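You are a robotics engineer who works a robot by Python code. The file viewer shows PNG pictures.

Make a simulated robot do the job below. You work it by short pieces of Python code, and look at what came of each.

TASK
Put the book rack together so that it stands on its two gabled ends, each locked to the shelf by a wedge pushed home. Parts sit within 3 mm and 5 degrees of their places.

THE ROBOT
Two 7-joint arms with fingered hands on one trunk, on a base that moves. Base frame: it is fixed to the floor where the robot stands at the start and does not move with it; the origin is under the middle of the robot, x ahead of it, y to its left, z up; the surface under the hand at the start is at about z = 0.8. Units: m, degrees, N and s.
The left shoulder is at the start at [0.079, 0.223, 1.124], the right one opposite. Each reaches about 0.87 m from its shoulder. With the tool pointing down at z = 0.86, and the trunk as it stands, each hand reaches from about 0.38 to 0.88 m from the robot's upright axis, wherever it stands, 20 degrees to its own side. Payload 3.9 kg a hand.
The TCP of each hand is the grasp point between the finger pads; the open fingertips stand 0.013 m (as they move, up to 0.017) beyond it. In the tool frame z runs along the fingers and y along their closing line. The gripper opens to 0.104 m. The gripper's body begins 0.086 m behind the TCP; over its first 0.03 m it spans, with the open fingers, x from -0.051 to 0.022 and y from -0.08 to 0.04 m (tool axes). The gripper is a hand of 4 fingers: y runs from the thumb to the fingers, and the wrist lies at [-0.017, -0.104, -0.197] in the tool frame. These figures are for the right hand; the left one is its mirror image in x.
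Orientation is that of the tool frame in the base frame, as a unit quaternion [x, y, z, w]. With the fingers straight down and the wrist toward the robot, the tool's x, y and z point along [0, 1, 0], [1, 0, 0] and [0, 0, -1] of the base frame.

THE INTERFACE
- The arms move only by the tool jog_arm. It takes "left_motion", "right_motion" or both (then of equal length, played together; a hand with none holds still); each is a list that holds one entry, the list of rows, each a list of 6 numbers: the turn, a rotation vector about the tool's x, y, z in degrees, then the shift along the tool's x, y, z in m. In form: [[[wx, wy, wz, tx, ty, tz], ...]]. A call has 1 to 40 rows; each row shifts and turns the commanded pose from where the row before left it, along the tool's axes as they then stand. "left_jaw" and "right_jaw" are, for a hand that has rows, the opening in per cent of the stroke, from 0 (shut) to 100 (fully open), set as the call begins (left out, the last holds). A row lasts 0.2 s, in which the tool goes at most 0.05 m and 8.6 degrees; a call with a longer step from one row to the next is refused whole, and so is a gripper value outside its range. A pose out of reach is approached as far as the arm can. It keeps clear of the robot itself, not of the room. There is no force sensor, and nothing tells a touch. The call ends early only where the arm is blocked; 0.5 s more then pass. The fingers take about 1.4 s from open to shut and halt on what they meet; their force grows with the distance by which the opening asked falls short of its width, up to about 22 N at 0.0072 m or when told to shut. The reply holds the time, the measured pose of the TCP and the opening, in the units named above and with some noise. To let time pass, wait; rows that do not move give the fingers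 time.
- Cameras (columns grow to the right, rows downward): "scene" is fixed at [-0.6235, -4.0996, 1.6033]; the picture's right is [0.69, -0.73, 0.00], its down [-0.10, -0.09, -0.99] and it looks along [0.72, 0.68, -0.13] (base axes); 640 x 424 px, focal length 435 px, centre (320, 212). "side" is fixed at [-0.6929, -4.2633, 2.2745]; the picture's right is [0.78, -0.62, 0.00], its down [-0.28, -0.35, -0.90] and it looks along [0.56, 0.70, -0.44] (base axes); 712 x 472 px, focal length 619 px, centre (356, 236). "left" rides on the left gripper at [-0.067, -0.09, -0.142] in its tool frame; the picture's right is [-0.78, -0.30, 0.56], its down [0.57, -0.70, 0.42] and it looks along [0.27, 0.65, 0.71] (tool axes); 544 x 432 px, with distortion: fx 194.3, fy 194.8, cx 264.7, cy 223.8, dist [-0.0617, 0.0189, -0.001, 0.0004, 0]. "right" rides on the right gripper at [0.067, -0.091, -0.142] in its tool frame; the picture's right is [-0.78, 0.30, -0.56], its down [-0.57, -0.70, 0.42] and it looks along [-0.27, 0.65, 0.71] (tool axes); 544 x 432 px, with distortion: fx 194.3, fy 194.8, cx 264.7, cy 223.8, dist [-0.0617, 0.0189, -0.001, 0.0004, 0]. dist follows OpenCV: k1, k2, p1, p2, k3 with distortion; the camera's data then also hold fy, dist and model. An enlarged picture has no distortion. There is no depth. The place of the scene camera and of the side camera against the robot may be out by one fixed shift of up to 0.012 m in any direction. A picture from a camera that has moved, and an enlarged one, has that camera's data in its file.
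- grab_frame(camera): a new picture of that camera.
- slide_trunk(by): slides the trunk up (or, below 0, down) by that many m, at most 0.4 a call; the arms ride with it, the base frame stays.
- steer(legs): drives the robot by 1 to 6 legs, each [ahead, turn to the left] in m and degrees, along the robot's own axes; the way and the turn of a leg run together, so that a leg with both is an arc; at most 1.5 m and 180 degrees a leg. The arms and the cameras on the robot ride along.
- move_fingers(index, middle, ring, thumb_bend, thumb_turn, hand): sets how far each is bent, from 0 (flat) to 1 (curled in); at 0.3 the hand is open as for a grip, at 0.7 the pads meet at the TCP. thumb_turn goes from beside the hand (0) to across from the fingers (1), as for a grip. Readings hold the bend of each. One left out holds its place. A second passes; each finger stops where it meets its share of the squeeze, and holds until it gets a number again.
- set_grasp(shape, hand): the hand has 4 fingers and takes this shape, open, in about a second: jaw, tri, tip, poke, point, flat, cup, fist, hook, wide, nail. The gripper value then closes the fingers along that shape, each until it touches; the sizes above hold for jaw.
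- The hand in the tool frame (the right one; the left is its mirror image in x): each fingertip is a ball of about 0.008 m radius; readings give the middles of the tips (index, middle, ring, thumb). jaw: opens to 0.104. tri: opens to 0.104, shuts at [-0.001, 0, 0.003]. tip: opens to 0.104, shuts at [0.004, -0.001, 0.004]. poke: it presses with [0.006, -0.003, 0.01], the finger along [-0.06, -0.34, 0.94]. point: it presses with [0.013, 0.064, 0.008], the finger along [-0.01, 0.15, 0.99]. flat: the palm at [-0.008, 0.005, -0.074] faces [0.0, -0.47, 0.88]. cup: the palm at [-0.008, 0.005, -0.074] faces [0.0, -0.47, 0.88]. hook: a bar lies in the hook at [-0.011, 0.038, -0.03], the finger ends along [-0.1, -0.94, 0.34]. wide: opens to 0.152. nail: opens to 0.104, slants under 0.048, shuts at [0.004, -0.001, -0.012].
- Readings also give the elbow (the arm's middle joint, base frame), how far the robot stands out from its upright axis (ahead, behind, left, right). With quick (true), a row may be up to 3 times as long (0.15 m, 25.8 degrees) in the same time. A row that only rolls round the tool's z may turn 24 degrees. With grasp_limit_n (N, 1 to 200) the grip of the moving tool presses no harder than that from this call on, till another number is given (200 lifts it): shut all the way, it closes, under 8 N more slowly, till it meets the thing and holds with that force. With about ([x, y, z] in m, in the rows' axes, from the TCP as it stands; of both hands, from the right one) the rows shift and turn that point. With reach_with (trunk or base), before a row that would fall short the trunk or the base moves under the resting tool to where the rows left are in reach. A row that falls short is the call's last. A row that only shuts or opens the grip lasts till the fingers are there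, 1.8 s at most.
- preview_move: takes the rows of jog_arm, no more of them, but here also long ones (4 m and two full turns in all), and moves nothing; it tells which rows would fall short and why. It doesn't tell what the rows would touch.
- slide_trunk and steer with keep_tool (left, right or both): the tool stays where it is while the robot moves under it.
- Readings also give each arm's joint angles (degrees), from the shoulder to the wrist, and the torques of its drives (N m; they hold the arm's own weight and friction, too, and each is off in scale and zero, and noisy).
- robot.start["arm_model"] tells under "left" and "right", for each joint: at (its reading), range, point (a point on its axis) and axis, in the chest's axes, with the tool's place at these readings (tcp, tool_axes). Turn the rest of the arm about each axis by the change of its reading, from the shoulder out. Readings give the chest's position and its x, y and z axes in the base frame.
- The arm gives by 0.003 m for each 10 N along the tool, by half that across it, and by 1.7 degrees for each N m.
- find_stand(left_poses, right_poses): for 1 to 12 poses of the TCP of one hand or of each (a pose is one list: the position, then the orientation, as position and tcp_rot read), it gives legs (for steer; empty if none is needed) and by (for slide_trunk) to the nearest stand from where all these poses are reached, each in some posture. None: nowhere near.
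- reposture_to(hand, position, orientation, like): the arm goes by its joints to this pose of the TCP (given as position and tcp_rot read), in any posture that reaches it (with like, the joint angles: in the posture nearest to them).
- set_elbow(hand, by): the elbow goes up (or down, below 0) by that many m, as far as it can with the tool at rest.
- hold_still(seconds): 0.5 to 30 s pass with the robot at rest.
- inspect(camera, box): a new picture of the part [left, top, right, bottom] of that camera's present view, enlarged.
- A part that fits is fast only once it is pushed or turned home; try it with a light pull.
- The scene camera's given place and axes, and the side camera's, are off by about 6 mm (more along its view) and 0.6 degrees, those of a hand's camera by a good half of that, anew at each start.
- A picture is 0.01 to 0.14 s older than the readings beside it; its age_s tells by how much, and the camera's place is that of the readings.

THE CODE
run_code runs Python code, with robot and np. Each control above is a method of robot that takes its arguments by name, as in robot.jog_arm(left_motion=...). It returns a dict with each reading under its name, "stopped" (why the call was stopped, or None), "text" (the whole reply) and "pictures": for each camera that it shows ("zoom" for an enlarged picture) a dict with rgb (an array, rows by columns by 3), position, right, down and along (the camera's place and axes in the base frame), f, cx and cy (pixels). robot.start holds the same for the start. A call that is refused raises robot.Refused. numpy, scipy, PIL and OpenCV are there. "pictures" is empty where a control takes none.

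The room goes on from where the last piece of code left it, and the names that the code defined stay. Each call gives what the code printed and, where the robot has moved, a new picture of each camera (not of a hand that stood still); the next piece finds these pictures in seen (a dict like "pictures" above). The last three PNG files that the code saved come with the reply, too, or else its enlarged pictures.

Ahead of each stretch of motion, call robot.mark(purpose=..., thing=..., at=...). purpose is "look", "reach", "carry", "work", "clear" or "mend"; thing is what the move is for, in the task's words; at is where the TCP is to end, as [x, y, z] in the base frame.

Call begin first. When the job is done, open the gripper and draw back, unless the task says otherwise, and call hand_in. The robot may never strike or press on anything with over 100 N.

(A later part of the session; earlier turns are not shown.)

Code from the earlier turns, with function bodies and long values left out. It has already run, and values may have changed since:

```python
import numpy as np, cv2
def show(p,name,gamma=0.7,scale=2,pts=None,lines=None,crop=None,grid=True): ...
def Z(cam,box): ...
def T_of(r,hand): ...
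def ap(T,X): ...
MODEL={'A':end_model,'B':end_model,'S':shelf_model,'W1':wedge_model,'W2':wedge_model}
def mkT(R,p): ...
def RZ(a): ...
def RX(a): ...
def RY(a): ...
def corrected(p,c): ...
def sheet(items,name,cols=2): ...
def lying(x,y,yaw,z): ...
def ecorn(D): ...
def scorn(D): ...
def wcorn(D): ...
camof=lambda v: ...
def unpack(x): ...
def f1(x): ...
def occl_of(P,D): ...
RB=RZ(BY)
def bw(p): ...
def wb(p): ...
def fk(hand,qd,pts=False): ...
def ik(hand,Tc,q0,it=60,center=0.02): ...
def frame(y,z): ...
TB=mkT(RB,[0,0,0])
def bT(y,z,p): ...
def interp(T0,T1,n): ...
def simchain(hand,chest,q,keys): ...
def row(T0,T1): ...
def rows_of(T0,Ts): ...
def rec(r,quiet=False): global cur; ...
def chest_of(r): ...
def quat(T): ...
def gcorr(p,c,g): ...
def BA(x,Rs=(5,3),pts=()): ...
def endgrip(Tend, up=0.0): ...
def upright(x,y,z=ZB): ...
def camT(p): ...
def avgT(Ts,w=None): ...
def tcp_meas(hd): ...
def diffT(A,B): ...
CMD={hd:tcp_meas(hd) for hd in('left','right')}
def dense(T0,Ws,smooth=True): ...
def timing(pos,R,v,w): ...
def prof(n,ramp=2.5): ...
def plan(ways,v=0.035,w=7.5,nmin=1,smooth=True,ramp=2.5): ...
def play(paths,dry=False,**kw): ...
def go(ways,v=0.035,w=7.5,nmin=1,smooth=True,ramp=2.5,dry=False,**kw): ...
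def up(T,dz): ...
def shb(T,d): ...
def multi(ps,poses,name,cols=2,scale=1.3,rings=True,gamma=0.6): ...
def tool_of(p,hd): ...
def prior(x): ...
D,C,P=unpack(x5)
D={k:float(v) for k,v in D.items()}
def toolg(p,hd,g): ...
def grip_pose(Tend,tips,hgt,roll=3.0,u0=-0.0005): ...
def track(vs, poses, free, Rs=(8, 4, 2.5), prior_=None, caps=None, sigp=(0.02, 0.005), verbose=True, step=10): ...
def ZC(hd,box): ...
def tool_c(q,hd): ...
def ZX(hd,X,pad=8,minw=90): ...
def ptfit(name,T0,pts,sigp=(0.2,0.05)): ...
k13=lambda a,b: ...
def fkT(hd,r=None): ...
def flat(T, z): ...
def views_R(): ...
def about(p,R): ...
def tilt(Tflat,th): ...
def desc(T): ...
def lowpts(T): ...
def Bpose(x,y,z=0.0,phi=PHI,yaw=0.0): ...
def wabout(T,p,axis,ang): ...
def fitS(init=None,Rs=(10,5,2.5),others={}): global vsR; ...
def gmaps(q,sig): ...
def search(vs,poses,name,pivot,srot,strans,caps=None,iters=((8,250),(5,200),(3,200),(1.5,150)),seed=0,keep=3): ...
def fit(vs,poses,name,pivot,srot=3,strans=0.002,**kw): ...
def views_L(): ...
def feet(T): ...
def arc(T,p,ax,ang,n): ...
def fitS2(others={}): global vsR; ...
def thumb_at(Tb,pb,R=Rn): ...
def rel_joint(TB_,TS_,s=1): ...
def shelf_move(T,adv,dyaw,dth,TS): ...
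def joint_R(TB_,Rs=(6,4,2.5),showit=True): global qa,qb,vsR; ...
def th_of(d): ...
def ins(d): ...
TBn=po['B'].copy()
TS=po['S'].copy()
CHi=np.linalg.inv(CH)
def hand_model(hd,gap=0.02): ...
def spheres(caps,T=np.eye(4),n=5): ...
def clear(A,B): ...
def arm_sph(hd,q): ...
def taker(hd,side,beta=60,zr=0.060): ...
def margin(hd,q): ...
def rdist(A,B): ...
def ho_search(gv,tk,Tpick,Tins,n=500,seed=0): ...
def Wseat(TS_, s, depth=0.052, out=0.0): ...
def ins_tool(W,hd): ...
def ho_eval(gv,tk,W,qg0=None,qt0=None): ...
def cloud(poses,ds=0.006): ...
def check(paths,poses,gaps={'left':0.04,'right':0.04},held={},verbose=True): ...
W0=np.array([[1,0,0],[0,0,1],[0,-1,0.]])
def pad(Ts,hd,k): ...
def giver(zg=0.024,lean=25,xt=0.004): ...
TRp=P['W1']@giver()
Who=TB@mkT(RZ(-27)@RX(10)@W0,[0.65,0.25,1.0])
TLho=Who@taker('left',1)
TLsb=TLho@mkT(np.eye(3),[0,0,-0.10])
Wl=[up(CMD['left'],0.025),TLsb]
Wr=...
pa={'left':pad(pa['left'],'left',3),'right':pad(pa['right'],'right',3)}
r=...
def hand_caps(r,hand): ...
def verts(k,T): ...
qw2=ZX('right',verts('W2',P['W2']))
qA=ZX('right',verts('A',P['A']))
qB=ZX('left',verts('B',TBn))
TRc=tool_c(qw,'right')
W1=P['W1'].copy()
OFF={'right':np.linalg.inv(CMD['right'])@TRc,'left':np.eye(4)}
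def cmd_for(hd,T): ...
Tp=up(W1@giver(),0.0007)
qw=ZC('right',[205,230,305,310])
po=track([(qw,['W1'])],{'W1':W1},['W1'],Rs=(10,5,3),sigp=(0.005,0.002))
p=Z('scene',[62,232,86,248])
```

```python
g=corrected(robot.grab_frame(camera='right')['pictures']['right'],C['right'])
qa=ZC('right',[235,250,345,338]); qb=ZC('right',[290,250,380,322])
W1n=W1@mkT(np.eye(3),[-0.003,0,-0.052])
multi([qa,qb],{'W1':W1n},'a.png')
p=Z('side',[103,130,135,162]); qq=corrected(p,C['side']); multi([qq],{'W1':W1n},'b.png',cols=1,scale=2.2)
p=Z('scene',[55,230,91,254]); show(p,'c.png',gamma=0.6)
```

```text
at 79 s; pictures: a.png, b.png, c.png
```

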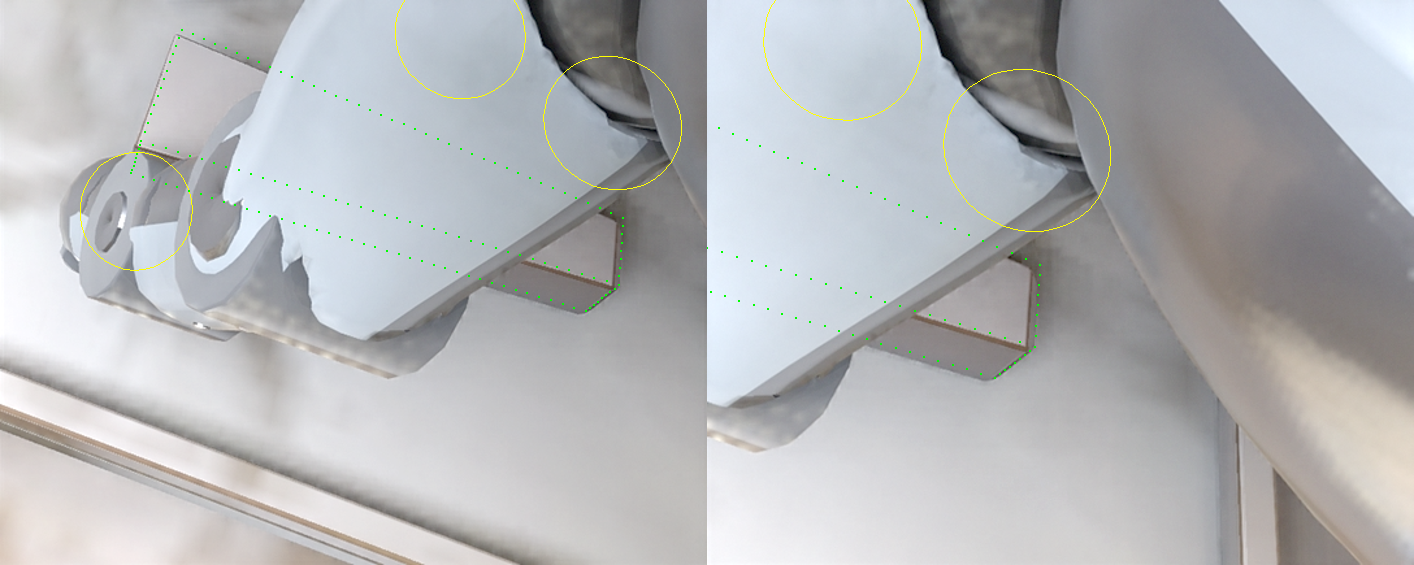

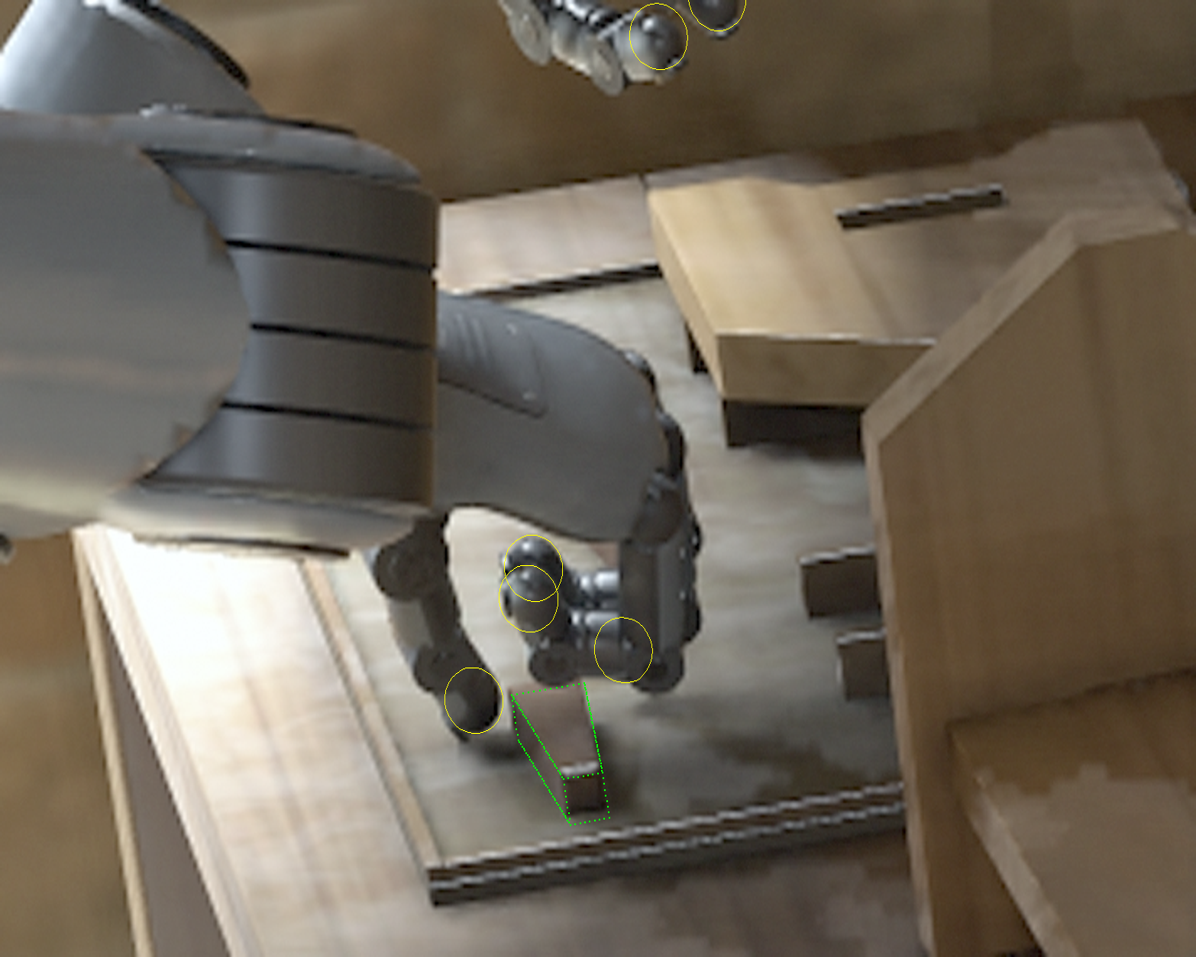

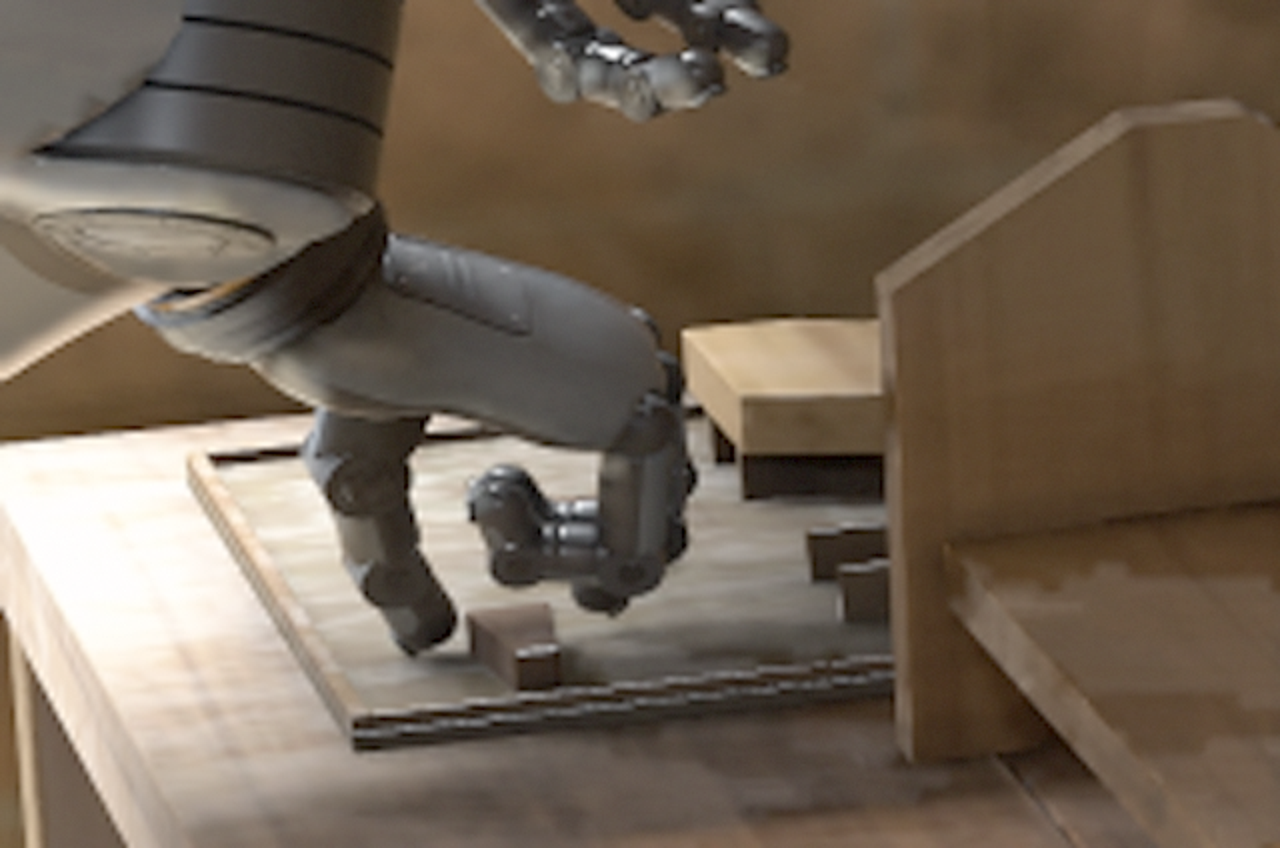

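```python
import inspect as _i
from PIL import Image
r=robot.grab_frame(camera='right'); Image.fromarray(r['pictures']['right']['rgb']).resize((1088,864)).save('a.png')
r2=robot.grab_frame(camera='left'); Image.fromarray(r2['pictures']['left']['rgb']).resize((1088,864)).save('b.png')
q=Z('side',[60,100,220,200]); Image.fromarray(q['rgb']).save('c.png')
print(r['text'][:3000])
print([k for k in cur.keys()])
```

```text
taken
['stopped', 'text', 'clock', 'left_position', 'left_tcp_rot', 'left_gripper_width', 'left_shape', 'left_bend', 'left_fingertips', 'left_joint angles', 'left_joint torques', 'left_elbow', 'right_position', 'right_tcp_rot', 'right_gripper_width', 'right_shape', 'right_bend', 'right_fingertips', 'right_joint angles', 'right_joint torques', 'right_elbow', "right joints allow a turn about the tool's z of", 'trunk travel left (down, up)', 'robot x, y, heading', 'stands out', 'chest position', 'chest axes', 'pictures']
at 83 s; pictures: a.png, b.png, c.png
```

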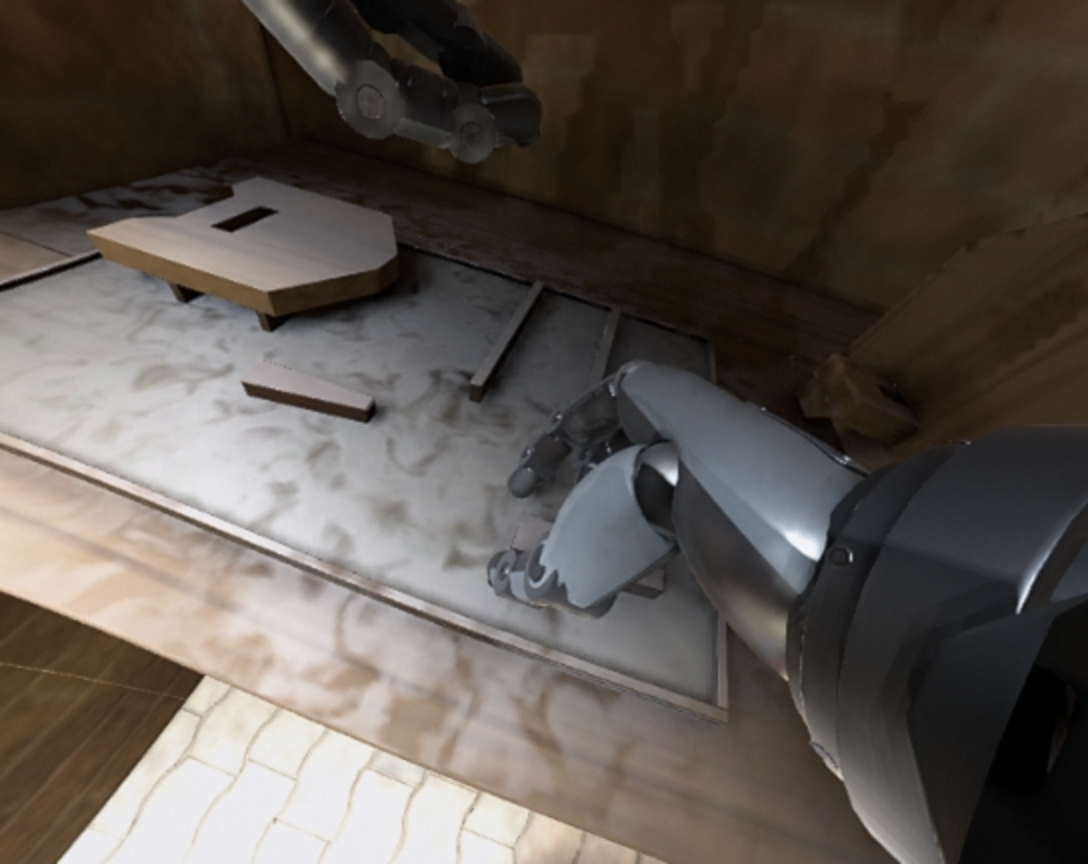

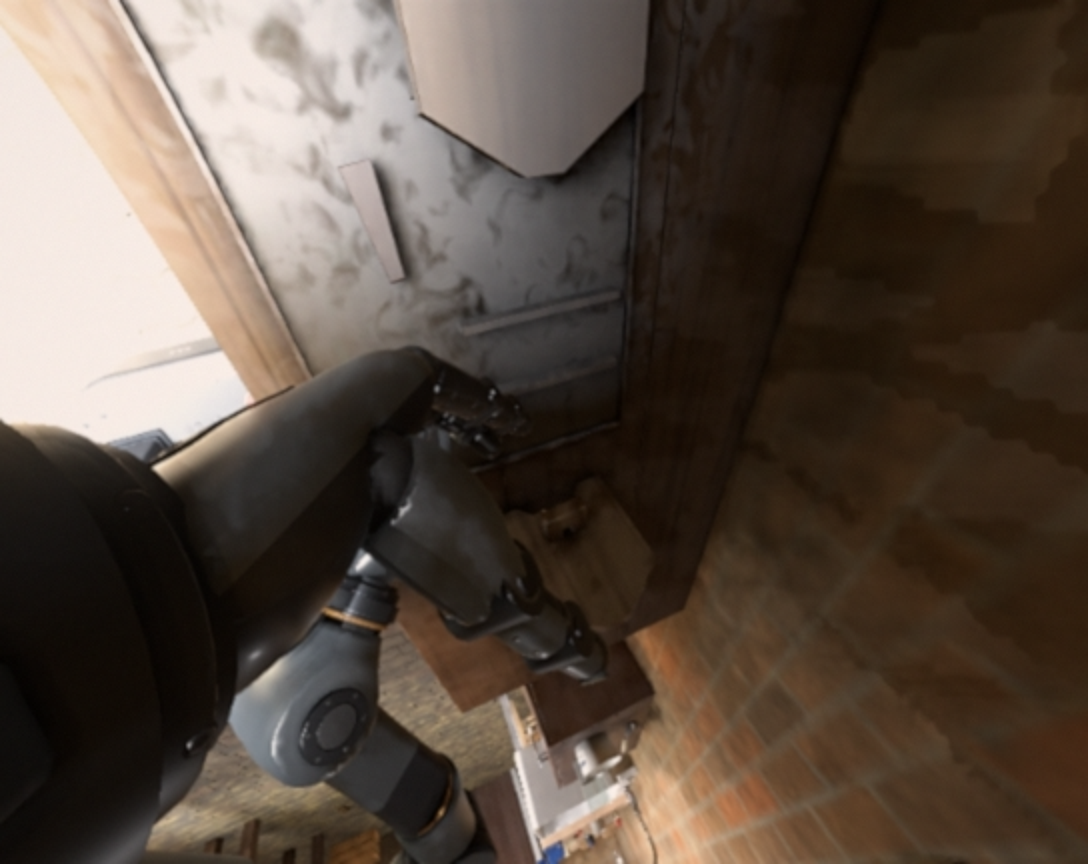

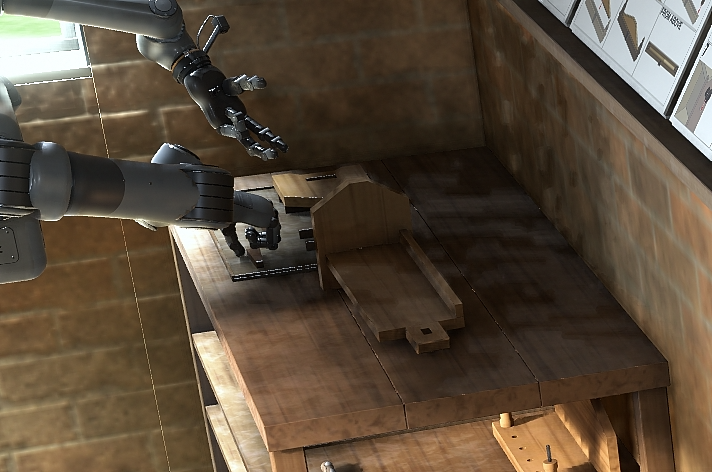

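```python
print('W1n',desc(W1n)); print(np.round(wb(W1n[:3,3])*1000,1), np.round(RB.T@W1n[:3,:3],3))
print(np.round(wb(CMD['right'][:3,3])*1000,1), np.round(RB.T@CMD['right'][:3,:3],3))
for lean in (0,5,10,15):
    T=W1n@giver(0.022,lean)
    Ts=[up(CMD['right'],0.03),up(T,0.03),T]
    pv=robot.preview_move(right_motion=[rows_of(CMD['right'],Ts)])
    print(lean,pv['text'][:600])
print({k:cur[k] for k in cur if k.startswith('right')})
```

```text
solution.py:74: UserWarning: Gimbal lock detected. Setting third angle to zero since it is not possible to uniquely determine all angles.
W1n yaw -0.49 tiltX -90.00 rollY 0.00 pos(b) [556.6 274.4 808.6]
[556.6 274.4 808.6] [[ 1.     0.     0.008]
 [-0.008  0.     1.   ]
 [ 0.    -1.     0.   ]]
[558.6 347.4 814.8] [[ 0.009  1.     0.009]
 [ 0.905 -0.012  0.425]
 [ 0.425  0.004 -0.905]]
0 every row is in reach
right fingertips at the last pose, as now bent (base frame): [[0.625, 0.183, 0.811], [0.597, 0.168, 0.861], [0.59, 0.151, 0.869], [0.58, 0.183, 0.812]]
5 every row is in reach
right fingertips at the last pose, as now bent (base frame): [[0.625, 0.183, 0.811], [0.596, 0.164, 0.859], [0.589, 0.146, 0.865], [0.58, 0.183, 0.811]]
10 every row is in reach
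right fingertips at the last pose, as now bent (base frame): [[0.625, 0.183, 0.812], [0.596, 0.16, 0.857], [0.588, 0.141, 0.862], [0.58, 0.183, 0.811]]
15 every row is in reach
right fingertips at the last pose, as now bent (base frame): [[0.625, 0.183, 0.812], [0.595, 0.156, 0.855], [0.587, 0.137, 0.858], [0.58, 0.183, 0.811]]
{'right_position': [0.6134, 0.2306, 0.8188], 'right_tcp_rot': [0.756, 0.617, 0.17, -0.139], 'right_gripper_width': 0.029, 'right_shape': 'tip', 'right_bend': [0.6, 0.93, 0.95, 0.6, 1.0], 'right_fingertips': [[0.0092, 0.0218, 0.0037], [-0.0107, -0.0029, -0.0458], [-0.0297, -0.0071, -0.0537], [0.0002, -0.0221, 0.0037]], 'right_joint angles': [77.0, -1.4, -91.2, 83.2, 28.1, -67.5, 127.0], 'right_joint torques': [9.8, 1.38, 4.8, 0.62, 0.13, -0.24, -0.28], 'right_elbow': [0.4322, -0.1843, 1.0476], "right joints allow a turn about the tool's z of": [30.0, -140.0]}
at 85 s; pictures: scene, side
```

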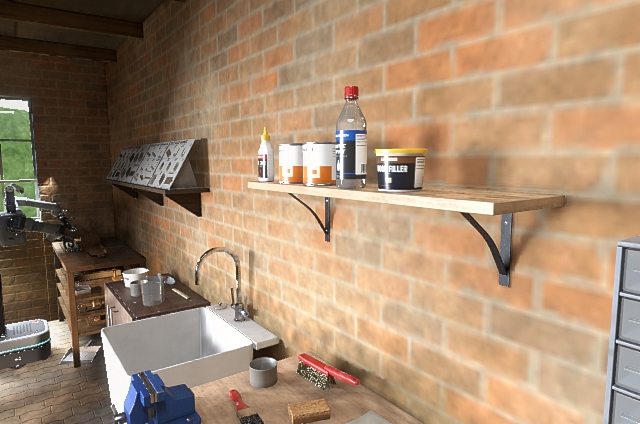

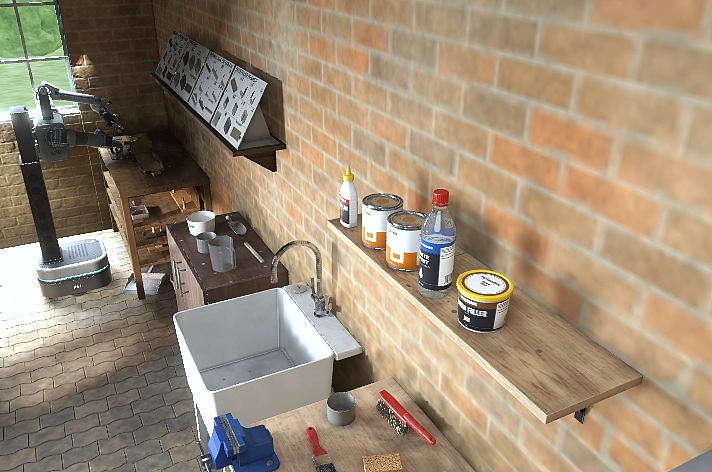

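```python
def giver(zg=0.020,lean=0,xt=0.004,zt=-0.006):
    R=RX(lean)@frame([1,0,0],[0,1,0]); return mkT(R,np.array([0,0.0,zg])-R@[xt,0,zt])
for zg in (0.016,0.020,0.024):
  for lean in (0,8,15):
    A=spheres(hand_model('right',.012),giver(zg,lean,zt=-0.001)); B=spheres(hand_model('left',.012),taker('left',1))
    print(zg,lean,clear(A,B))
ho_eval('right','left',Who,list(cur['right_joint angles']),list(cur['left_joint angles']))
print(desc(Who)); 
for n_,T in (('gv',Who@giver()),('tk',Who@taker('left',1)),('ins',ins_tool(Wseat(TS,1,0.03),'left'))): print(n_,np.round(wb(T[:3,3])*1000),np.round(RB.T@T[:3,:3],2).T.tolist())
```

```text
0.016 0 (0.0193, 2, 6)
0.016 8 (0.0189, 2, 6)
0.016 15 (0.0187, 2, 6)
0.02 0 (0.0161, 2, 6)
0.02 8 (0.0157, 2, 6)
0.02 15 (0.0155, 2, 6)
0.024 0 (0.013, 2, 6)
0.024 8 (0.0127, 2, 6)
0.024 15 (0.0125, 2, 6)
  qg [111.   4. -86.  73.  73. -87. 124.] 0.000 qt [ 53. 110. -56. 120. 135. -36. 127.] 0.000 cl 0.0869 0.0781 0.0398 low 0.931
yaw -27.00 tiltX -80.00 rollY -0.00 pos(b) [ 650.  250. 1000.]
gv [658. 265. 997.] [[0.45, 0.88, 0.17], [0.89, -0.45, 0.0], [0.08, 0.15, -0.98]]
tk [ 676.  306. 1011.] [[-0.83, -0.53, -0.15], [0.08, 0.15, -0.98], [0.55, -0.83, -0.09]]
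ins [705. 152. 898.] [[-0.05, 0.6, -0.8], [1.0, 0.08, -0.01], [0.06, -0.8, -0.6]]
at 85 s; pictures: none, as the robot has not moved
```

```python
for hd in('left','right'): print(hd,[j['range'] for j in robot.start['arm_model'][hd]['joints']] if 'joints' in robot.start['arm_model'][hd] else robot.start['arm_model'][hd].keys())
W0b=np.linalg.inv(TB)@W1n; W0R=W0b[:3,:3]
res=[]
for yaw in (-45,-35,-27,-15,0):
  for rx in (0,10,20,30):
    for ry in (-30,-15,0,15):
      for p in ((0.62,0.25,0.97),(0.65,0.22,1.0),(0.6,0.2,1.0)):
        W=TB@mkT(RZ(yaw)@RX(rx)@RY(ry)@W0R,p)
        qg,eg,_=ik('right',CHi@W@giver(),list(cur['right_joint angles']),it=25); 
        if eg>1e-3: continue
        qt,et,_=ik('left',CHi@W@taker('left',1),list(cur['left_joint angles']),it=25)
        if et>1e-3: continue
        m=min(margin('right',qg),margin('left',qt))
        A=spheres(hand_model('right',.012),W@giver()); B=spheres(hand_model('left',.012),W@taker('left',1)); a=arm_sph('right',qg); b=arm_sph('left',qt)
        cl=min(clear(a,b)[0],clear(a,B)[0],clear(A,b)[0]); low=min((S[0][:,2]-S[1]).min() for S in(A,B,a,b))
        res.append((m,yaw,rx,ry,p,np.round(qg),np.round(qt),cl,round(low,3),round(rdist(W@giver(),W1n@giver())),round(rdist(W@taker('left',1),CMD['left'])),round(rdist(W@taker('left',1),ins_tool(Wseat(TS,1,0.03),'left')))))
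res.sort(key=lambda a:-a[0])
for o in res[:25]: print(o)
```

```text
left dict_keys(['at', 'range', 'point', 'axis', 'slides', 'tcp', 'tool_axes'])
right dict_keys(['at', 'range', 'point', 'axis', 'slides', 'tcp', 'tool_axes'])
(np.float64(22.888160735782876), -35, 20, 15, (0.65, 0.22, 1.0), array([ 92.,  14., -69.,  87.,  62., -91., 129.]), array([ 55.,  99., -47., 121., 110., -58., 149.]), 0.0398, np.float64(0.95), 41, 18, 94)
(np.float64(21.676008856365783), -35, 10, 15, (0.62, 0.25, 0.97), array([ 98.,   4., -74.,  75.,  71., -93., 127.]), array([ 52., 105., -52., 118., 127., -54., 135.]), 0.0398, np.float64(0.911), 38, 16, 101)
(np.float64(21.49381729055557), -35, 10, 15, (0.65, 0.22, 1.0), array([100.,   9., -73.,  75.,  73., -94., 122.]), array([ 56.,  97., -49., 115., 121., -59., 143.]), 0.0398, np.float64(0.941), 38, 16, 101)
(np.float64(20.84952498423509), -27, 0, 15, (0.62, 0.25, 0.97), array([104.,  -2., -78.,  63.,  80., -94., 112.]), array([ 51., 107., -56., 118., 136., -50., 137.]), 0.0398, np.float64(0.903), 31, 18, 113)
(np.float64(20.05907933529224), -27, 0, 15, (0.65, 0.22, 1.0), array([105.,   3., -77.,  63.,  81., -95., 107.]), array([ 55., 100., -52., 115., 130., -54., 147.]), 0.0398, np.float64(0.933), 31, 18, 113)
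(np.float64(19.73597275049545), -27, 10, 15, (0.62, 0.25, 0.97), array([ 98.,   6., -74.,  77.,  70., -90., 120.]), array([ 49., 110., -51., 124., 124., -47., 145.]), 0.0398, np.float64(0.911), 31, 15, 106)
(np.float64(19.609932667737283), -27, 10, 0, (0.65, 0.22, 1.0), array([101.,   8., -78.,  81.,  62., -95., 123.]), array([ 52., 108., -54., 124., 128., -34., 135.]), 0.0398, np.float64(0.931), 29, 0, 99)
(np.float64(19.421908778319875), -45, 30, 15, (0.65, 0.22, 1.0), array([ 83.,  13., -65.,  93.,  46., -96., 141.]), array([ 56.,  97., -46., 121., 104., -60., 140.]), 0.0398, np.float64(0.96), 52, 28, 81)
(np.float64(18.96013676409477), -45, 20, 15, (0.65, 0.22, 1.0), array([ 92.,  11., -69.,  84.,  61., -96., 138.]), array([ 58.,  94., -48., 114., 115., -63., 136.]), 0.0398, np.float64(0.95), 49, 23, 88)
(np.float64(18.913648471096167), -35, 20, 15, (0.62, 0.25, 0.97), array([ 90.,   8., -71.,  86.,  58., -92., 133.]), array([ 49., 108., -49., 125., 115., -51., 142.]), 0.0398, np.float64(0.92), 41, 18, 94)
(np.float64(18.91122275250561), -27, 10, 0, (0.62, 0.25, 0.97), array([100.,   2., -80.,  79.,  61., -96., 127.]), array([ 53., 113., -62., 125., 139., -31., 121.]), 0.0398, np.float64(0.901), 29, 0, 99)
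(np.float64(18.294832972977332), -35, 0, 15, (0.62, 0.25, 0.97), array([105.,  -4., -77.,  59.,  81., -97., 118.]), array([ 51., 101., -53., 111., 137., -58., 130.]), 0.0398, np.float64(0.903), 38, 19, 109)
(np.float64(18.223046875779204), -27, 10, 15, (0.65, 0.22, 1.0), array([ 99.,  11., -73.,  78.,  73., -90., 115.]), array([ 54., 102., -49., 121., 118., -53., 154.]), 0.0398, np.float64(0.941), 31, 15, 106)
(np.float64(18.161948280341747), -45, 20, 15, (0.62, 0.25, 0.97), array([ 90.,   5., -70.,  83.,  57., -97., 142.]), array([ 53., 102., -51., 118., 119., -57., 129.]), 0.0398, np.float64(0.92), 49, 23, 88)
(np.float64(17.937014433958765), -45, 30, 15, (0.62, 0.25, 0.97), array([ 80.,   6., -67.,  91.,  41., -97., 144.]), array([ 51., 106., -48., 126., 109., -52., 134.]), 0.0398, np.float64(0.93), 52, 28, 81)
(np.float64(17.819562222191124), -45, 10, 15, (0.62, 0.25, 0.97), array([ 99.,   1., -74.,  71.,  72., -97., 135.]), array([ 53.,  98., -51., 110., 128., -63., 125.]), 0.0398, np.float64(0.911), 47, 22, 96)
(np.float64(17.686758646366883), -45, 10, 15, (0.65, 0.22, 1.0), array([100.,   7., -73.,  72.,  74., -97., 131.]), array([ 58.,  90., -49., 106., 124., -67., 132.]), 0.0398, np.float64(0.941), 47, 22, 96)
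(np.float64(17.653475133192714), -27, 0, 0, (0.65, 0.22, 1.0), array([107.,   2., -82.,  69.,  72., -97., 114.]), array([ 51., 105., -55., 118., 143., -37., 126.]), 0.0398, np.float64(0.924), 27, 10, 107)
(np.float64(17.458680097938668), -35, 0, 15, (0.65, 0.22, 1.0), array([106.,   1., -77.,  59.,  82., -98., 113.]), array([ 55.,  94., -51., 108., 131., -62., 138.]), 0.0398, np.float64(0.933), 38, 19, 109)
(np.float64(17.286447326406233), -35, 10, 15, (0.6, 0.2, 1.0), array([ 99.,  16., -73.,  92.,  75., -96., 132.]), array([ 53., 107., -47., 127., 125., -53., 146.]), 0.0398, np.float64(0.941), 38, 16, 101)
(np.float64(16.768111528584456), -27, 0, 15, (0.6, 0.2, 1.0), array([105.,  12., -77.,  83.,  85., -96., 118.]), array([ 52., 110., -51., 127., 134., -48., 148.]), 0.0398, np.float64(0.933), 31, 18, 113)
(np.float64(16.58173968884236), -35, 30, 15, (0.65, 0.22, 1.0), array([ 83.,  16., -66.,  96.,  48., -89., 133.]), array([ 51., 100., -42., 127.,  98., -58., 155.]), 0.0398, np.float64(0.96), 45, 25, 88)
(np.float64(16.376340723726543), -35, 0, 15, (0.6, 0.2, 1.0), array([106.,  11., -77.,  80.,  86., -99., 125.]), array([ 54., 104., -51., 121., 135., -55., 139.]), 0.0398, np.float64(0.933), 38, 19, 109)
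(np.float64(16.245628038978253), -35, 20, 0, (0.65, 0.22, 1.0), array([ 94.,   9., -75.,  86.,  52., -99., 135.]), array([ 53., 105., -52., 122., 122., -39., 130.]), 0.0398, np.float64(0.941), 40, 13, 87)
(np.float64(16.0166689084879), -35, 10, 0, (0.65, 0.22, 1.0), array([103.,   5., -79.,  76.,  65., -99., 128.]), array([ 52., 102., -52., 116., 134., -43., 123.]), 0.0398, np.float64(0.931), 36, 8, 95)
at 85 s; pictures: none, as the robot has not moved
```

```python
ZF=0.8032
Tg=W1n@giver(0.022,0,0.004,-0.006)
Th=Tg.copy(); Th[2,3]=ZF+0.045
print(np.round(wb(Th[:3,3])*1000,1))
poses={'B':TBn,'S':TS,'A':P['A'],'W1':W1n,'W2':P['W2']}
paths=plan({'right':[up(CMD['right'],0.028),cmd_for('right',Th)]},v=0.025,w=6)
check(paths,poses,gaps={'left':0.1,'right':0.03})
robot.mark(purpose='mend',thing='wedge',at=[round(float(x),3) for x in Th[:3,3]])
r=play(paths)
if r is not None:
    r=robot.set_grasp(shape='nail',hand='right'); rec(r); print(r['right_fingertips'])
```

```text
[556.7 292.4 848.2]
L hand, arm, low [held, low] | R hand, arm, low [held, low] | between (mm)
[[135 284 141   2 142  -6  57]
 [135 284 141  10 146   8  48]
 [135 284 141  18 152  20  39]
 [135 284 141  20 157  25  36]
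 [135 284 141  22 162  29  39]
 [135 284 141  23 166  33  47]
 [135 284 141  24 167  34  53]
 [135 284 141  24 168  34  56]]
end q {'left': array([ 54., 122., -64., 116., 156., -45., 103.]), 'right': array([ 87.,  -5., -87.,  82.,  47., -88., 110.])}
t 87.3 rows 8 stopped None
  right meas-cmd (deg,mm bench) [-0.24  0.21 -0.13 -0.17 -2.55 -1.81] q [96.6, -3.1, -93.5, 83.9, 56.5, -81.7, 115.1] w 0.0296
   tips [[9.2, 21.8, 3.7], [-10.7, -2.9, -45.8], [-29.7, -7.1, -53.7], [0.0, -23.3, 2.4]] tq [13.43, 4.85, 7.67, -1.62, -1.13, -0.42, 0.0]
t 88.5 stopped None
  left [0.684, 0.2636, 1.0186] [-0.087, 0.732, -0.651, 0.181] w 0.0941 [0.3, 0.3, 0.95, 0.36, 0.97] [54.2, 122.3, -63.6, 115.7, 156.3, -44.8, 103.0]
  right [0.601, 0.1813, 0.8461] [0.776, 0.631, 0.0, 0.001] w 0.0954 [0.32, 0.93, 0.95, 0.32, 0.98] [96.6, -3.1, -93.5, 83.9, 56.5, -81.7, 115.1]
[[0.0127, 0.0571, 0.0028], [-0.0107, -0.0029, -0.0458], [-0.0297, -0.0071, -0.0537], [-0.0001, -0.0587, 0.0009]]
at 89 s; pictures: scene, right, side
```

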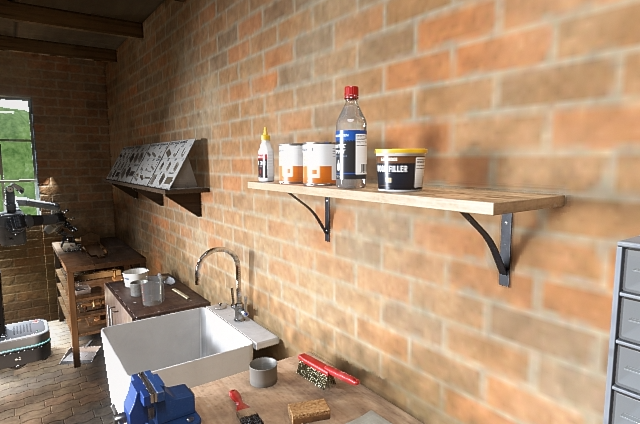

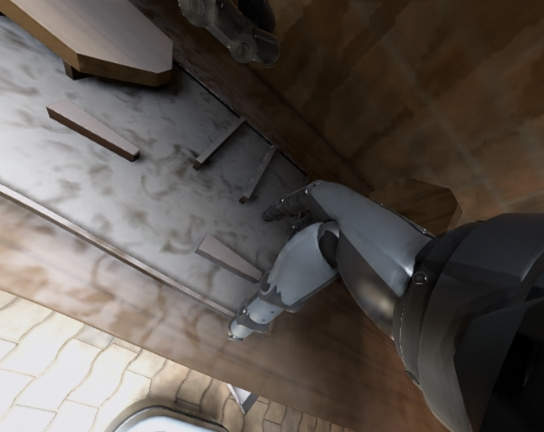

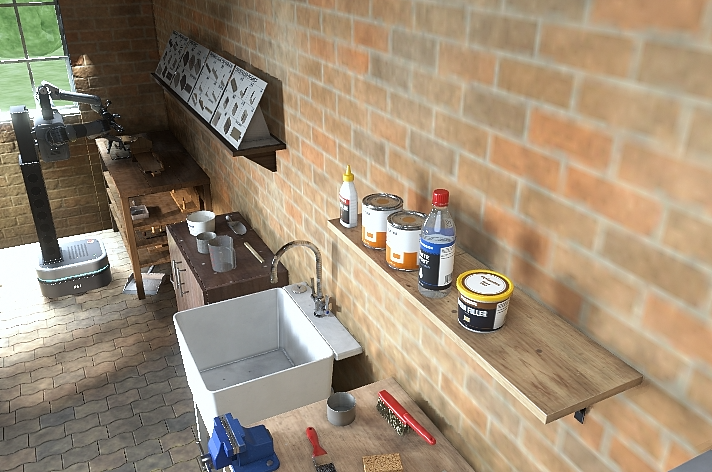

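```python
q=ZX('right',verts('W1',W1n),pad=25,minw=130)
W1m=fit([q],{'W1':W1n},'W1',W1n[:3,3],srot=1.5,strans=0.002)
print(desc(W1m))
multi([q],{'W1':W1n},'a.png',cols=1,scale=2)
multi([q],{'W1':W1m},'b.png',cols=1,scale=2)
```

```text
search W1 [38.0, 38.0, 37.9] of 56 [ 0.2 -0.   0.   0.1  0.1  0.1]
track n 94 inl 93 med 0.07
   W1 moved [ 1.12 -0.96  1.7  -0.13 -0.76 -0.07] sd [0.31 0.16 0.21 0.19 0.38 0.06]
yaw 53.87 tiltX -87.85 rollY 53.40 pos(b) [556.7 273.9 807.6]
at 91 s; pictures: a.png, b.png
```

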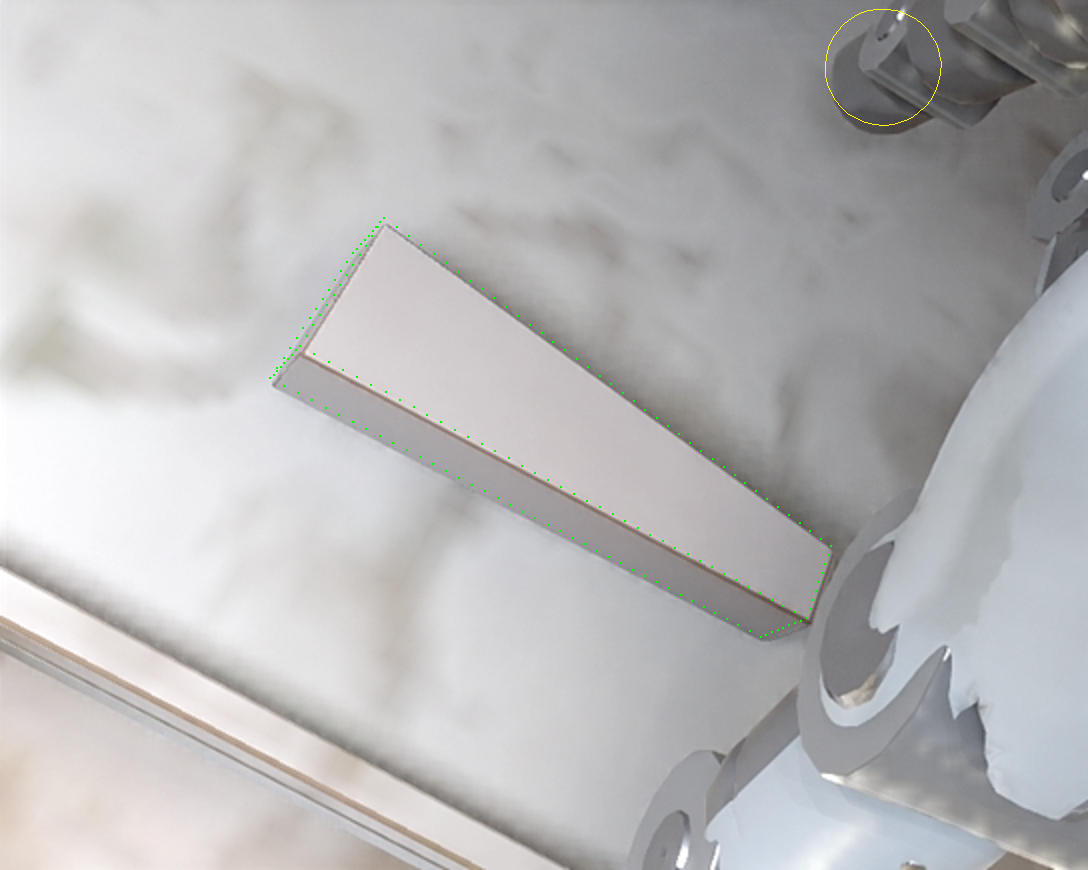

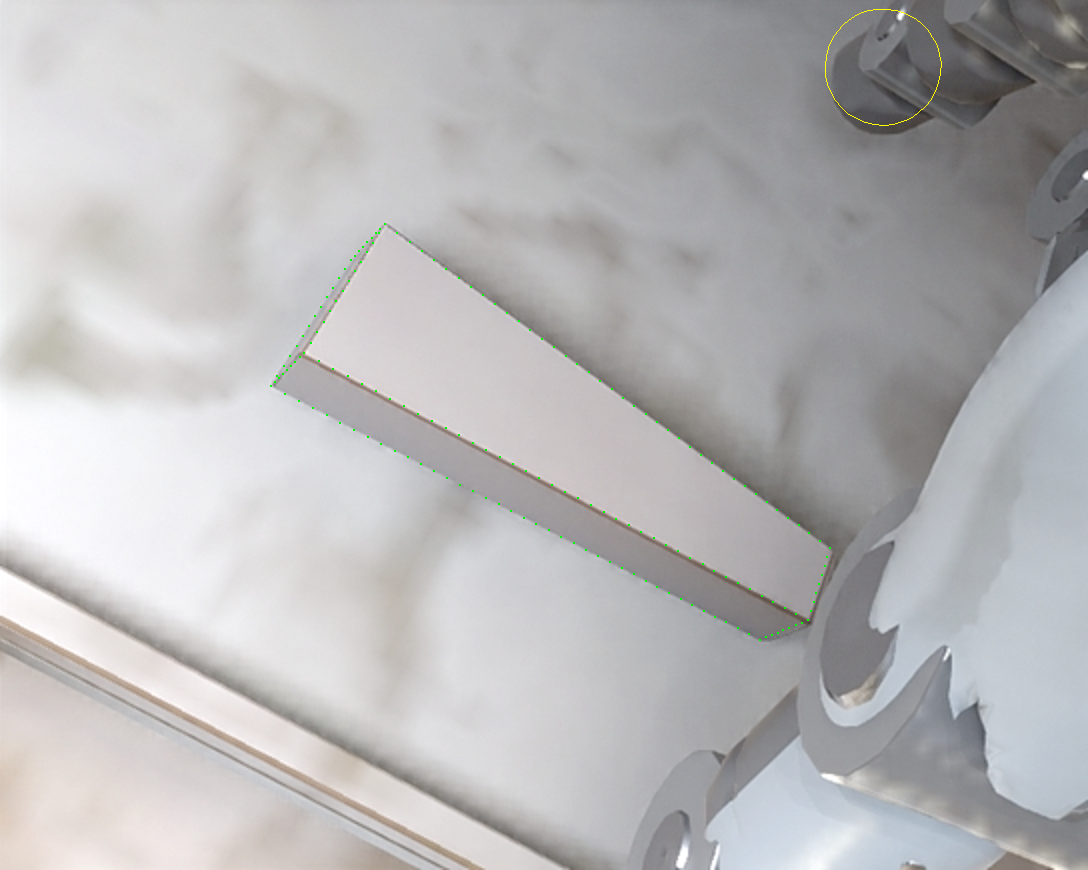

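```python
d=RB.T@W1m[:3,2]; yawW=np.degrees(np.arctan2(-d[0],d[1])); print('axis',d,yawW)
W1n=TB@mkT(RZ(yawW)@np.array([[1,0,0],[0,0,1],[0,-1,0.]]),[0.5566,0.2740,ZF+0.0058])
OFF['right']=np.linalg.inv(CMD['right'])@avgT([tcp_meas('right') for _ in range(3)]); print(np.round(diffT(CMD['right'],CMD['right']@OFF['right']),2))
Tg=W1n@giver(0.022,0,0.004,-0.006); T1=Tg.copy(); T1[2,3]=ZF+0.032
robot.mark(purpose='reach',thing='wedge',at=[round(float(x),3) for x in Tg[:3,3]])
r=go({'right':[cmd_for('right',T1)]},nmin=6,right_jaw=26)
print(r['right_bend'])
q=ZX('right',np.r_[verts('W1',W1n),ap(T_of(cur,'right'),cur['right_fingertips'])[[0,3]]],pad=25,minw=130)
q2=corrected(Z('side',[100,115,150,155]),C['side'])
multi([q,q2],{'W1':W1n},'a.png',cols=2,scale=1.6)
```

```text
axis [-0.008   0.9997  0.0224] 0.4574183983626393
[-0.22  0.2  -0.13 -0.12 -2.35 -1.76]
t 95.0 rows 6 stopped None
  right meas-cmd (deg,mm bench) [-0.29  0.09 -0.18  0.83 -2.46 -0.59] q [95.7, -3.3, -94.6, 83.3, 55.5, -80.2, 114.5] w 0.0296
   tips [[9.2, 17.0, -13.1], [-10.9, -2.2, -46.9], [-30.0, -6.6, -55.2], [-0.7, -25.4, -13.0]] tq [13.05, 5.37, 8.02, -0.95, -1.29, -0.38, 0.05]
[0.72, 0.94, 0.96, 0.47, 1.0]
at 96 s; pictures: scene, right, side, a.png
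```

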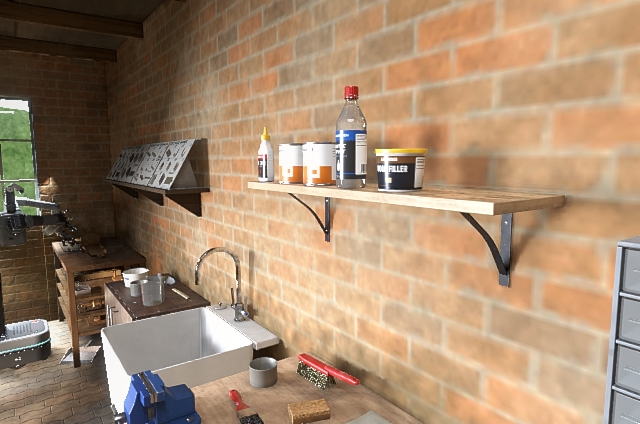

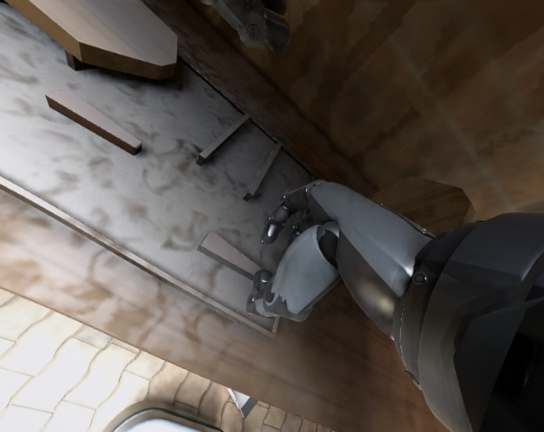

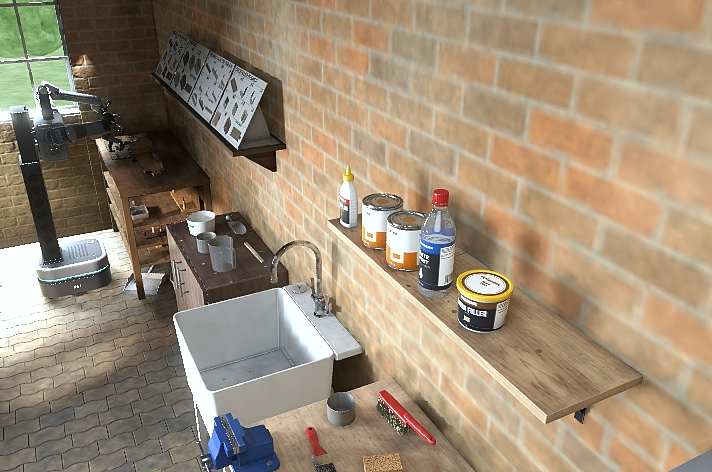

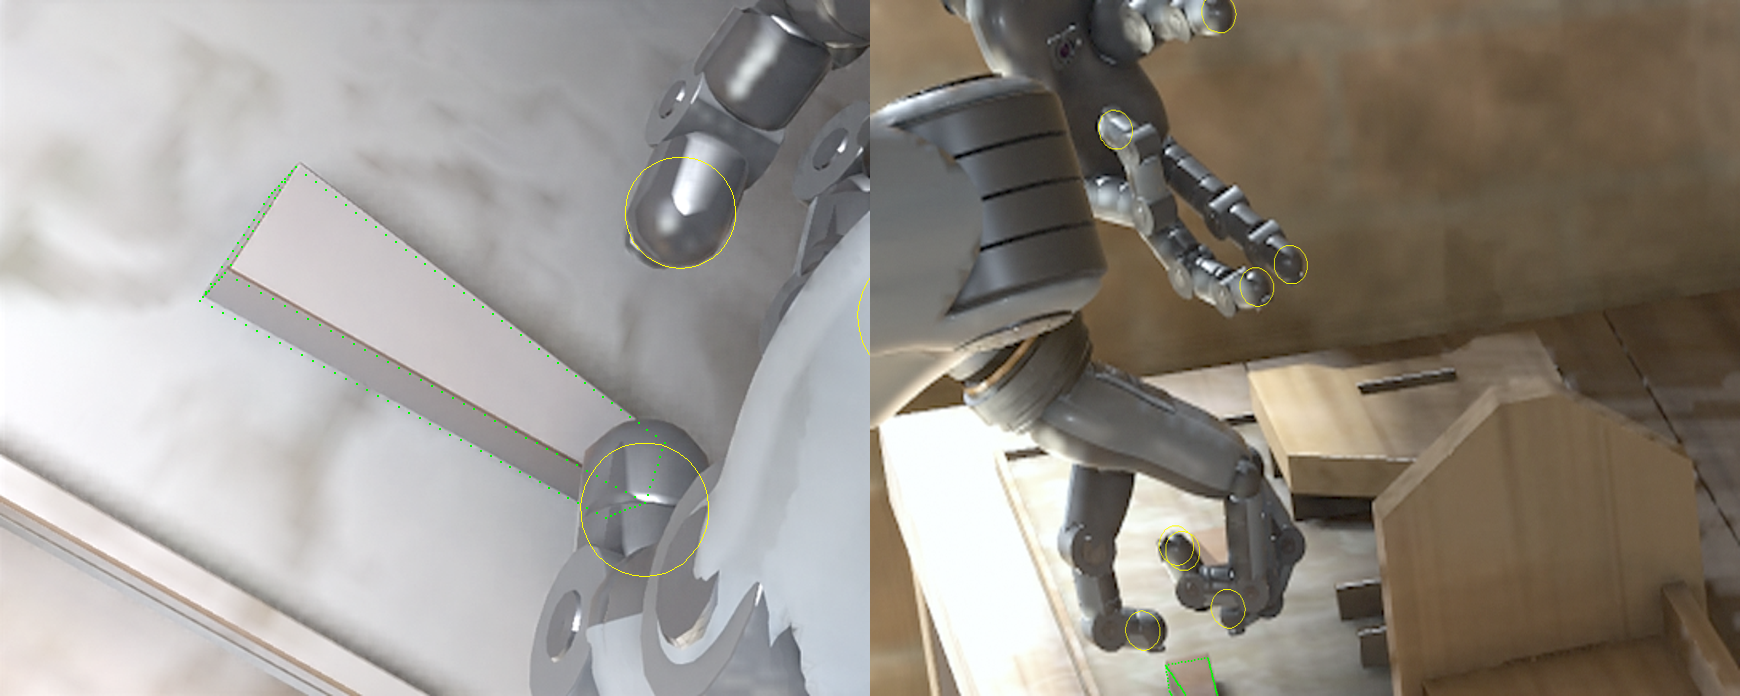

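```python
def giver(zg=0.022,psi=12,c=(0.004,-0.002,-0.0098)):
    R=RY(psi)@frame([1,0,0],[0,1,0]); return mkT(R,np.array([0,0,zg])-R@np.array(c))
for psi in (0,12,16):
    A=spheres(hand_model('right',.012),giver(0.022,psi,(0.004,-0.002,-0.001))); B=spheres(hand_model('left',.012),taker('left',1)); print(psi,clear(A,B))
Tg=W1n@giver(); print(np.round(wb(Tg[:3,3])*1000,1),np.round(RB.T@Tg[:3,:3],2).T)
print('tips in wedge frame',np.round(ap(giver(),np.array(cur['right_fingertips'])[[0,3]])*1000,1))
OFF['right']=np.linalg.inv(CMD['right'])@avgT([tcp_meas('right') for _ in range(3)])
paths=plan({'right':[cmd_for('right',up(Tg,0.018)),cmd_for('right',Tg)]},v=0.008,w=4)
check(paths,{'B':TBn,'S':TS,'A':P['A'],'W2':P['W2']},gaps={'left':0.1,'right':0.03})
play(paths,dry=True)
```

```text
0 (0.0156, 14, 6)
12 (0.0131, 14, 6)
16 (0.0123, 14, 6)
[557.6 291.7 799.2] [[ 0.2   0.98  0.  ]
 [ 0.98 -0.2   0.  ]
 [ 0.    0.   -1.  ]]
tips in wedge frame [[ 19.7  -3.3  23.1]
 [-23.9  -3.2  22.3]]
L hand, arm, low [held, low] | R hand, arm, low [held, low] | between (mm)
[[137 284 141  83 171  23  60]
 [137 284 141  81 171  22  61]
 [137 284 141  80 170  16  65]
 [137 284 141  80 168   8  69]
 [137 284 141  81 166   0  70]
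 [137 284 141  82 164  -8  73]
 [137 284 141  82 162 -12  74]
 [137 284 141  83 162 -14  75]]
end q {'left': array([ 54., 122., -64., 116., 156., -45., 103.]), 'right': array([ 93., -11., -97.,  73.,  57., -84., 123.])}
PREVIEW 8 rows: every row is in reach
right fingertips at the last pose, as now bent (base frame): [[0.625, 0.181, 0.81], [0.595, 0.171, 0.844], [0.585, 0.155, 0.852], [0.583, 0.189, 0.811]]
at 99 s; pictures: scene, side
```

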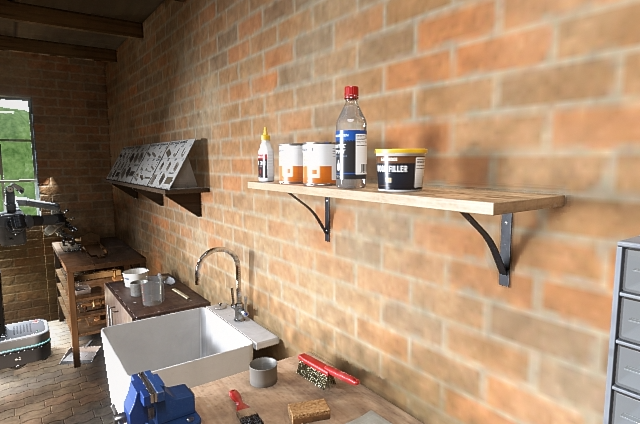

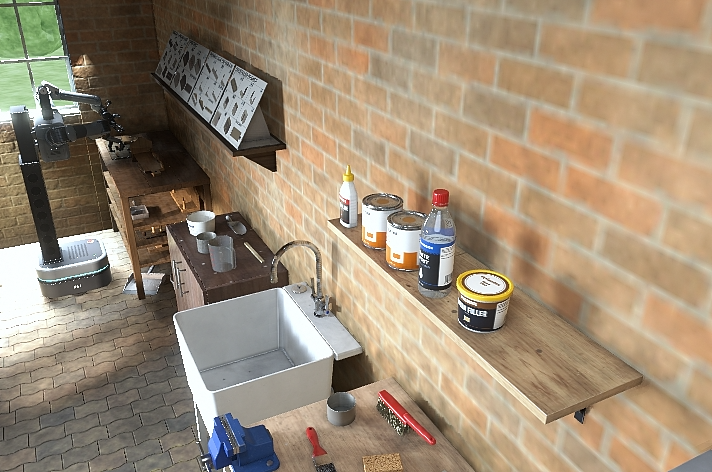

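```python
r=play(paths)
Tm=tcp_meas('right'); print('vs target',np.round(diffT(Tg,Tm),2))
q=ZX('right',np.r_[verts('W1',W1n),ap(T_of(cur,'right'),cur['right_fingertips'])[[0,3]]],pad=25,minw=130)
q2=corrected(Z('side',[105,135,135,160]),C['side'])
multi([q,q2],{'W1':W1n},'a.png',cols=2,scale=1.6)
```

```text
t 102.7 rows 8 stopped None
  right meas-cmd (deg,mm bench) [-0.05  0.06  0.11  1.39 -2.57  1.48] q [92.8, -10.5, -97.1, 73.7, 57.3, -83.5, 122.7] w 0.0276
   tips [[9.3, 20.2, -11.9], [-11.1, -3.2, -45.7], [-30.3, -7.3, -54.3], [-0.2, -21.4, -13.1]] tq [10.06, 3.7, 5.57, -0.09, -0.53, 0.16, 0.04]
vs target [ 0.22 -0.09  0.29  1.07 -0.08  2.06]
at 104 s; pictures: scene, right, side, a.png
```

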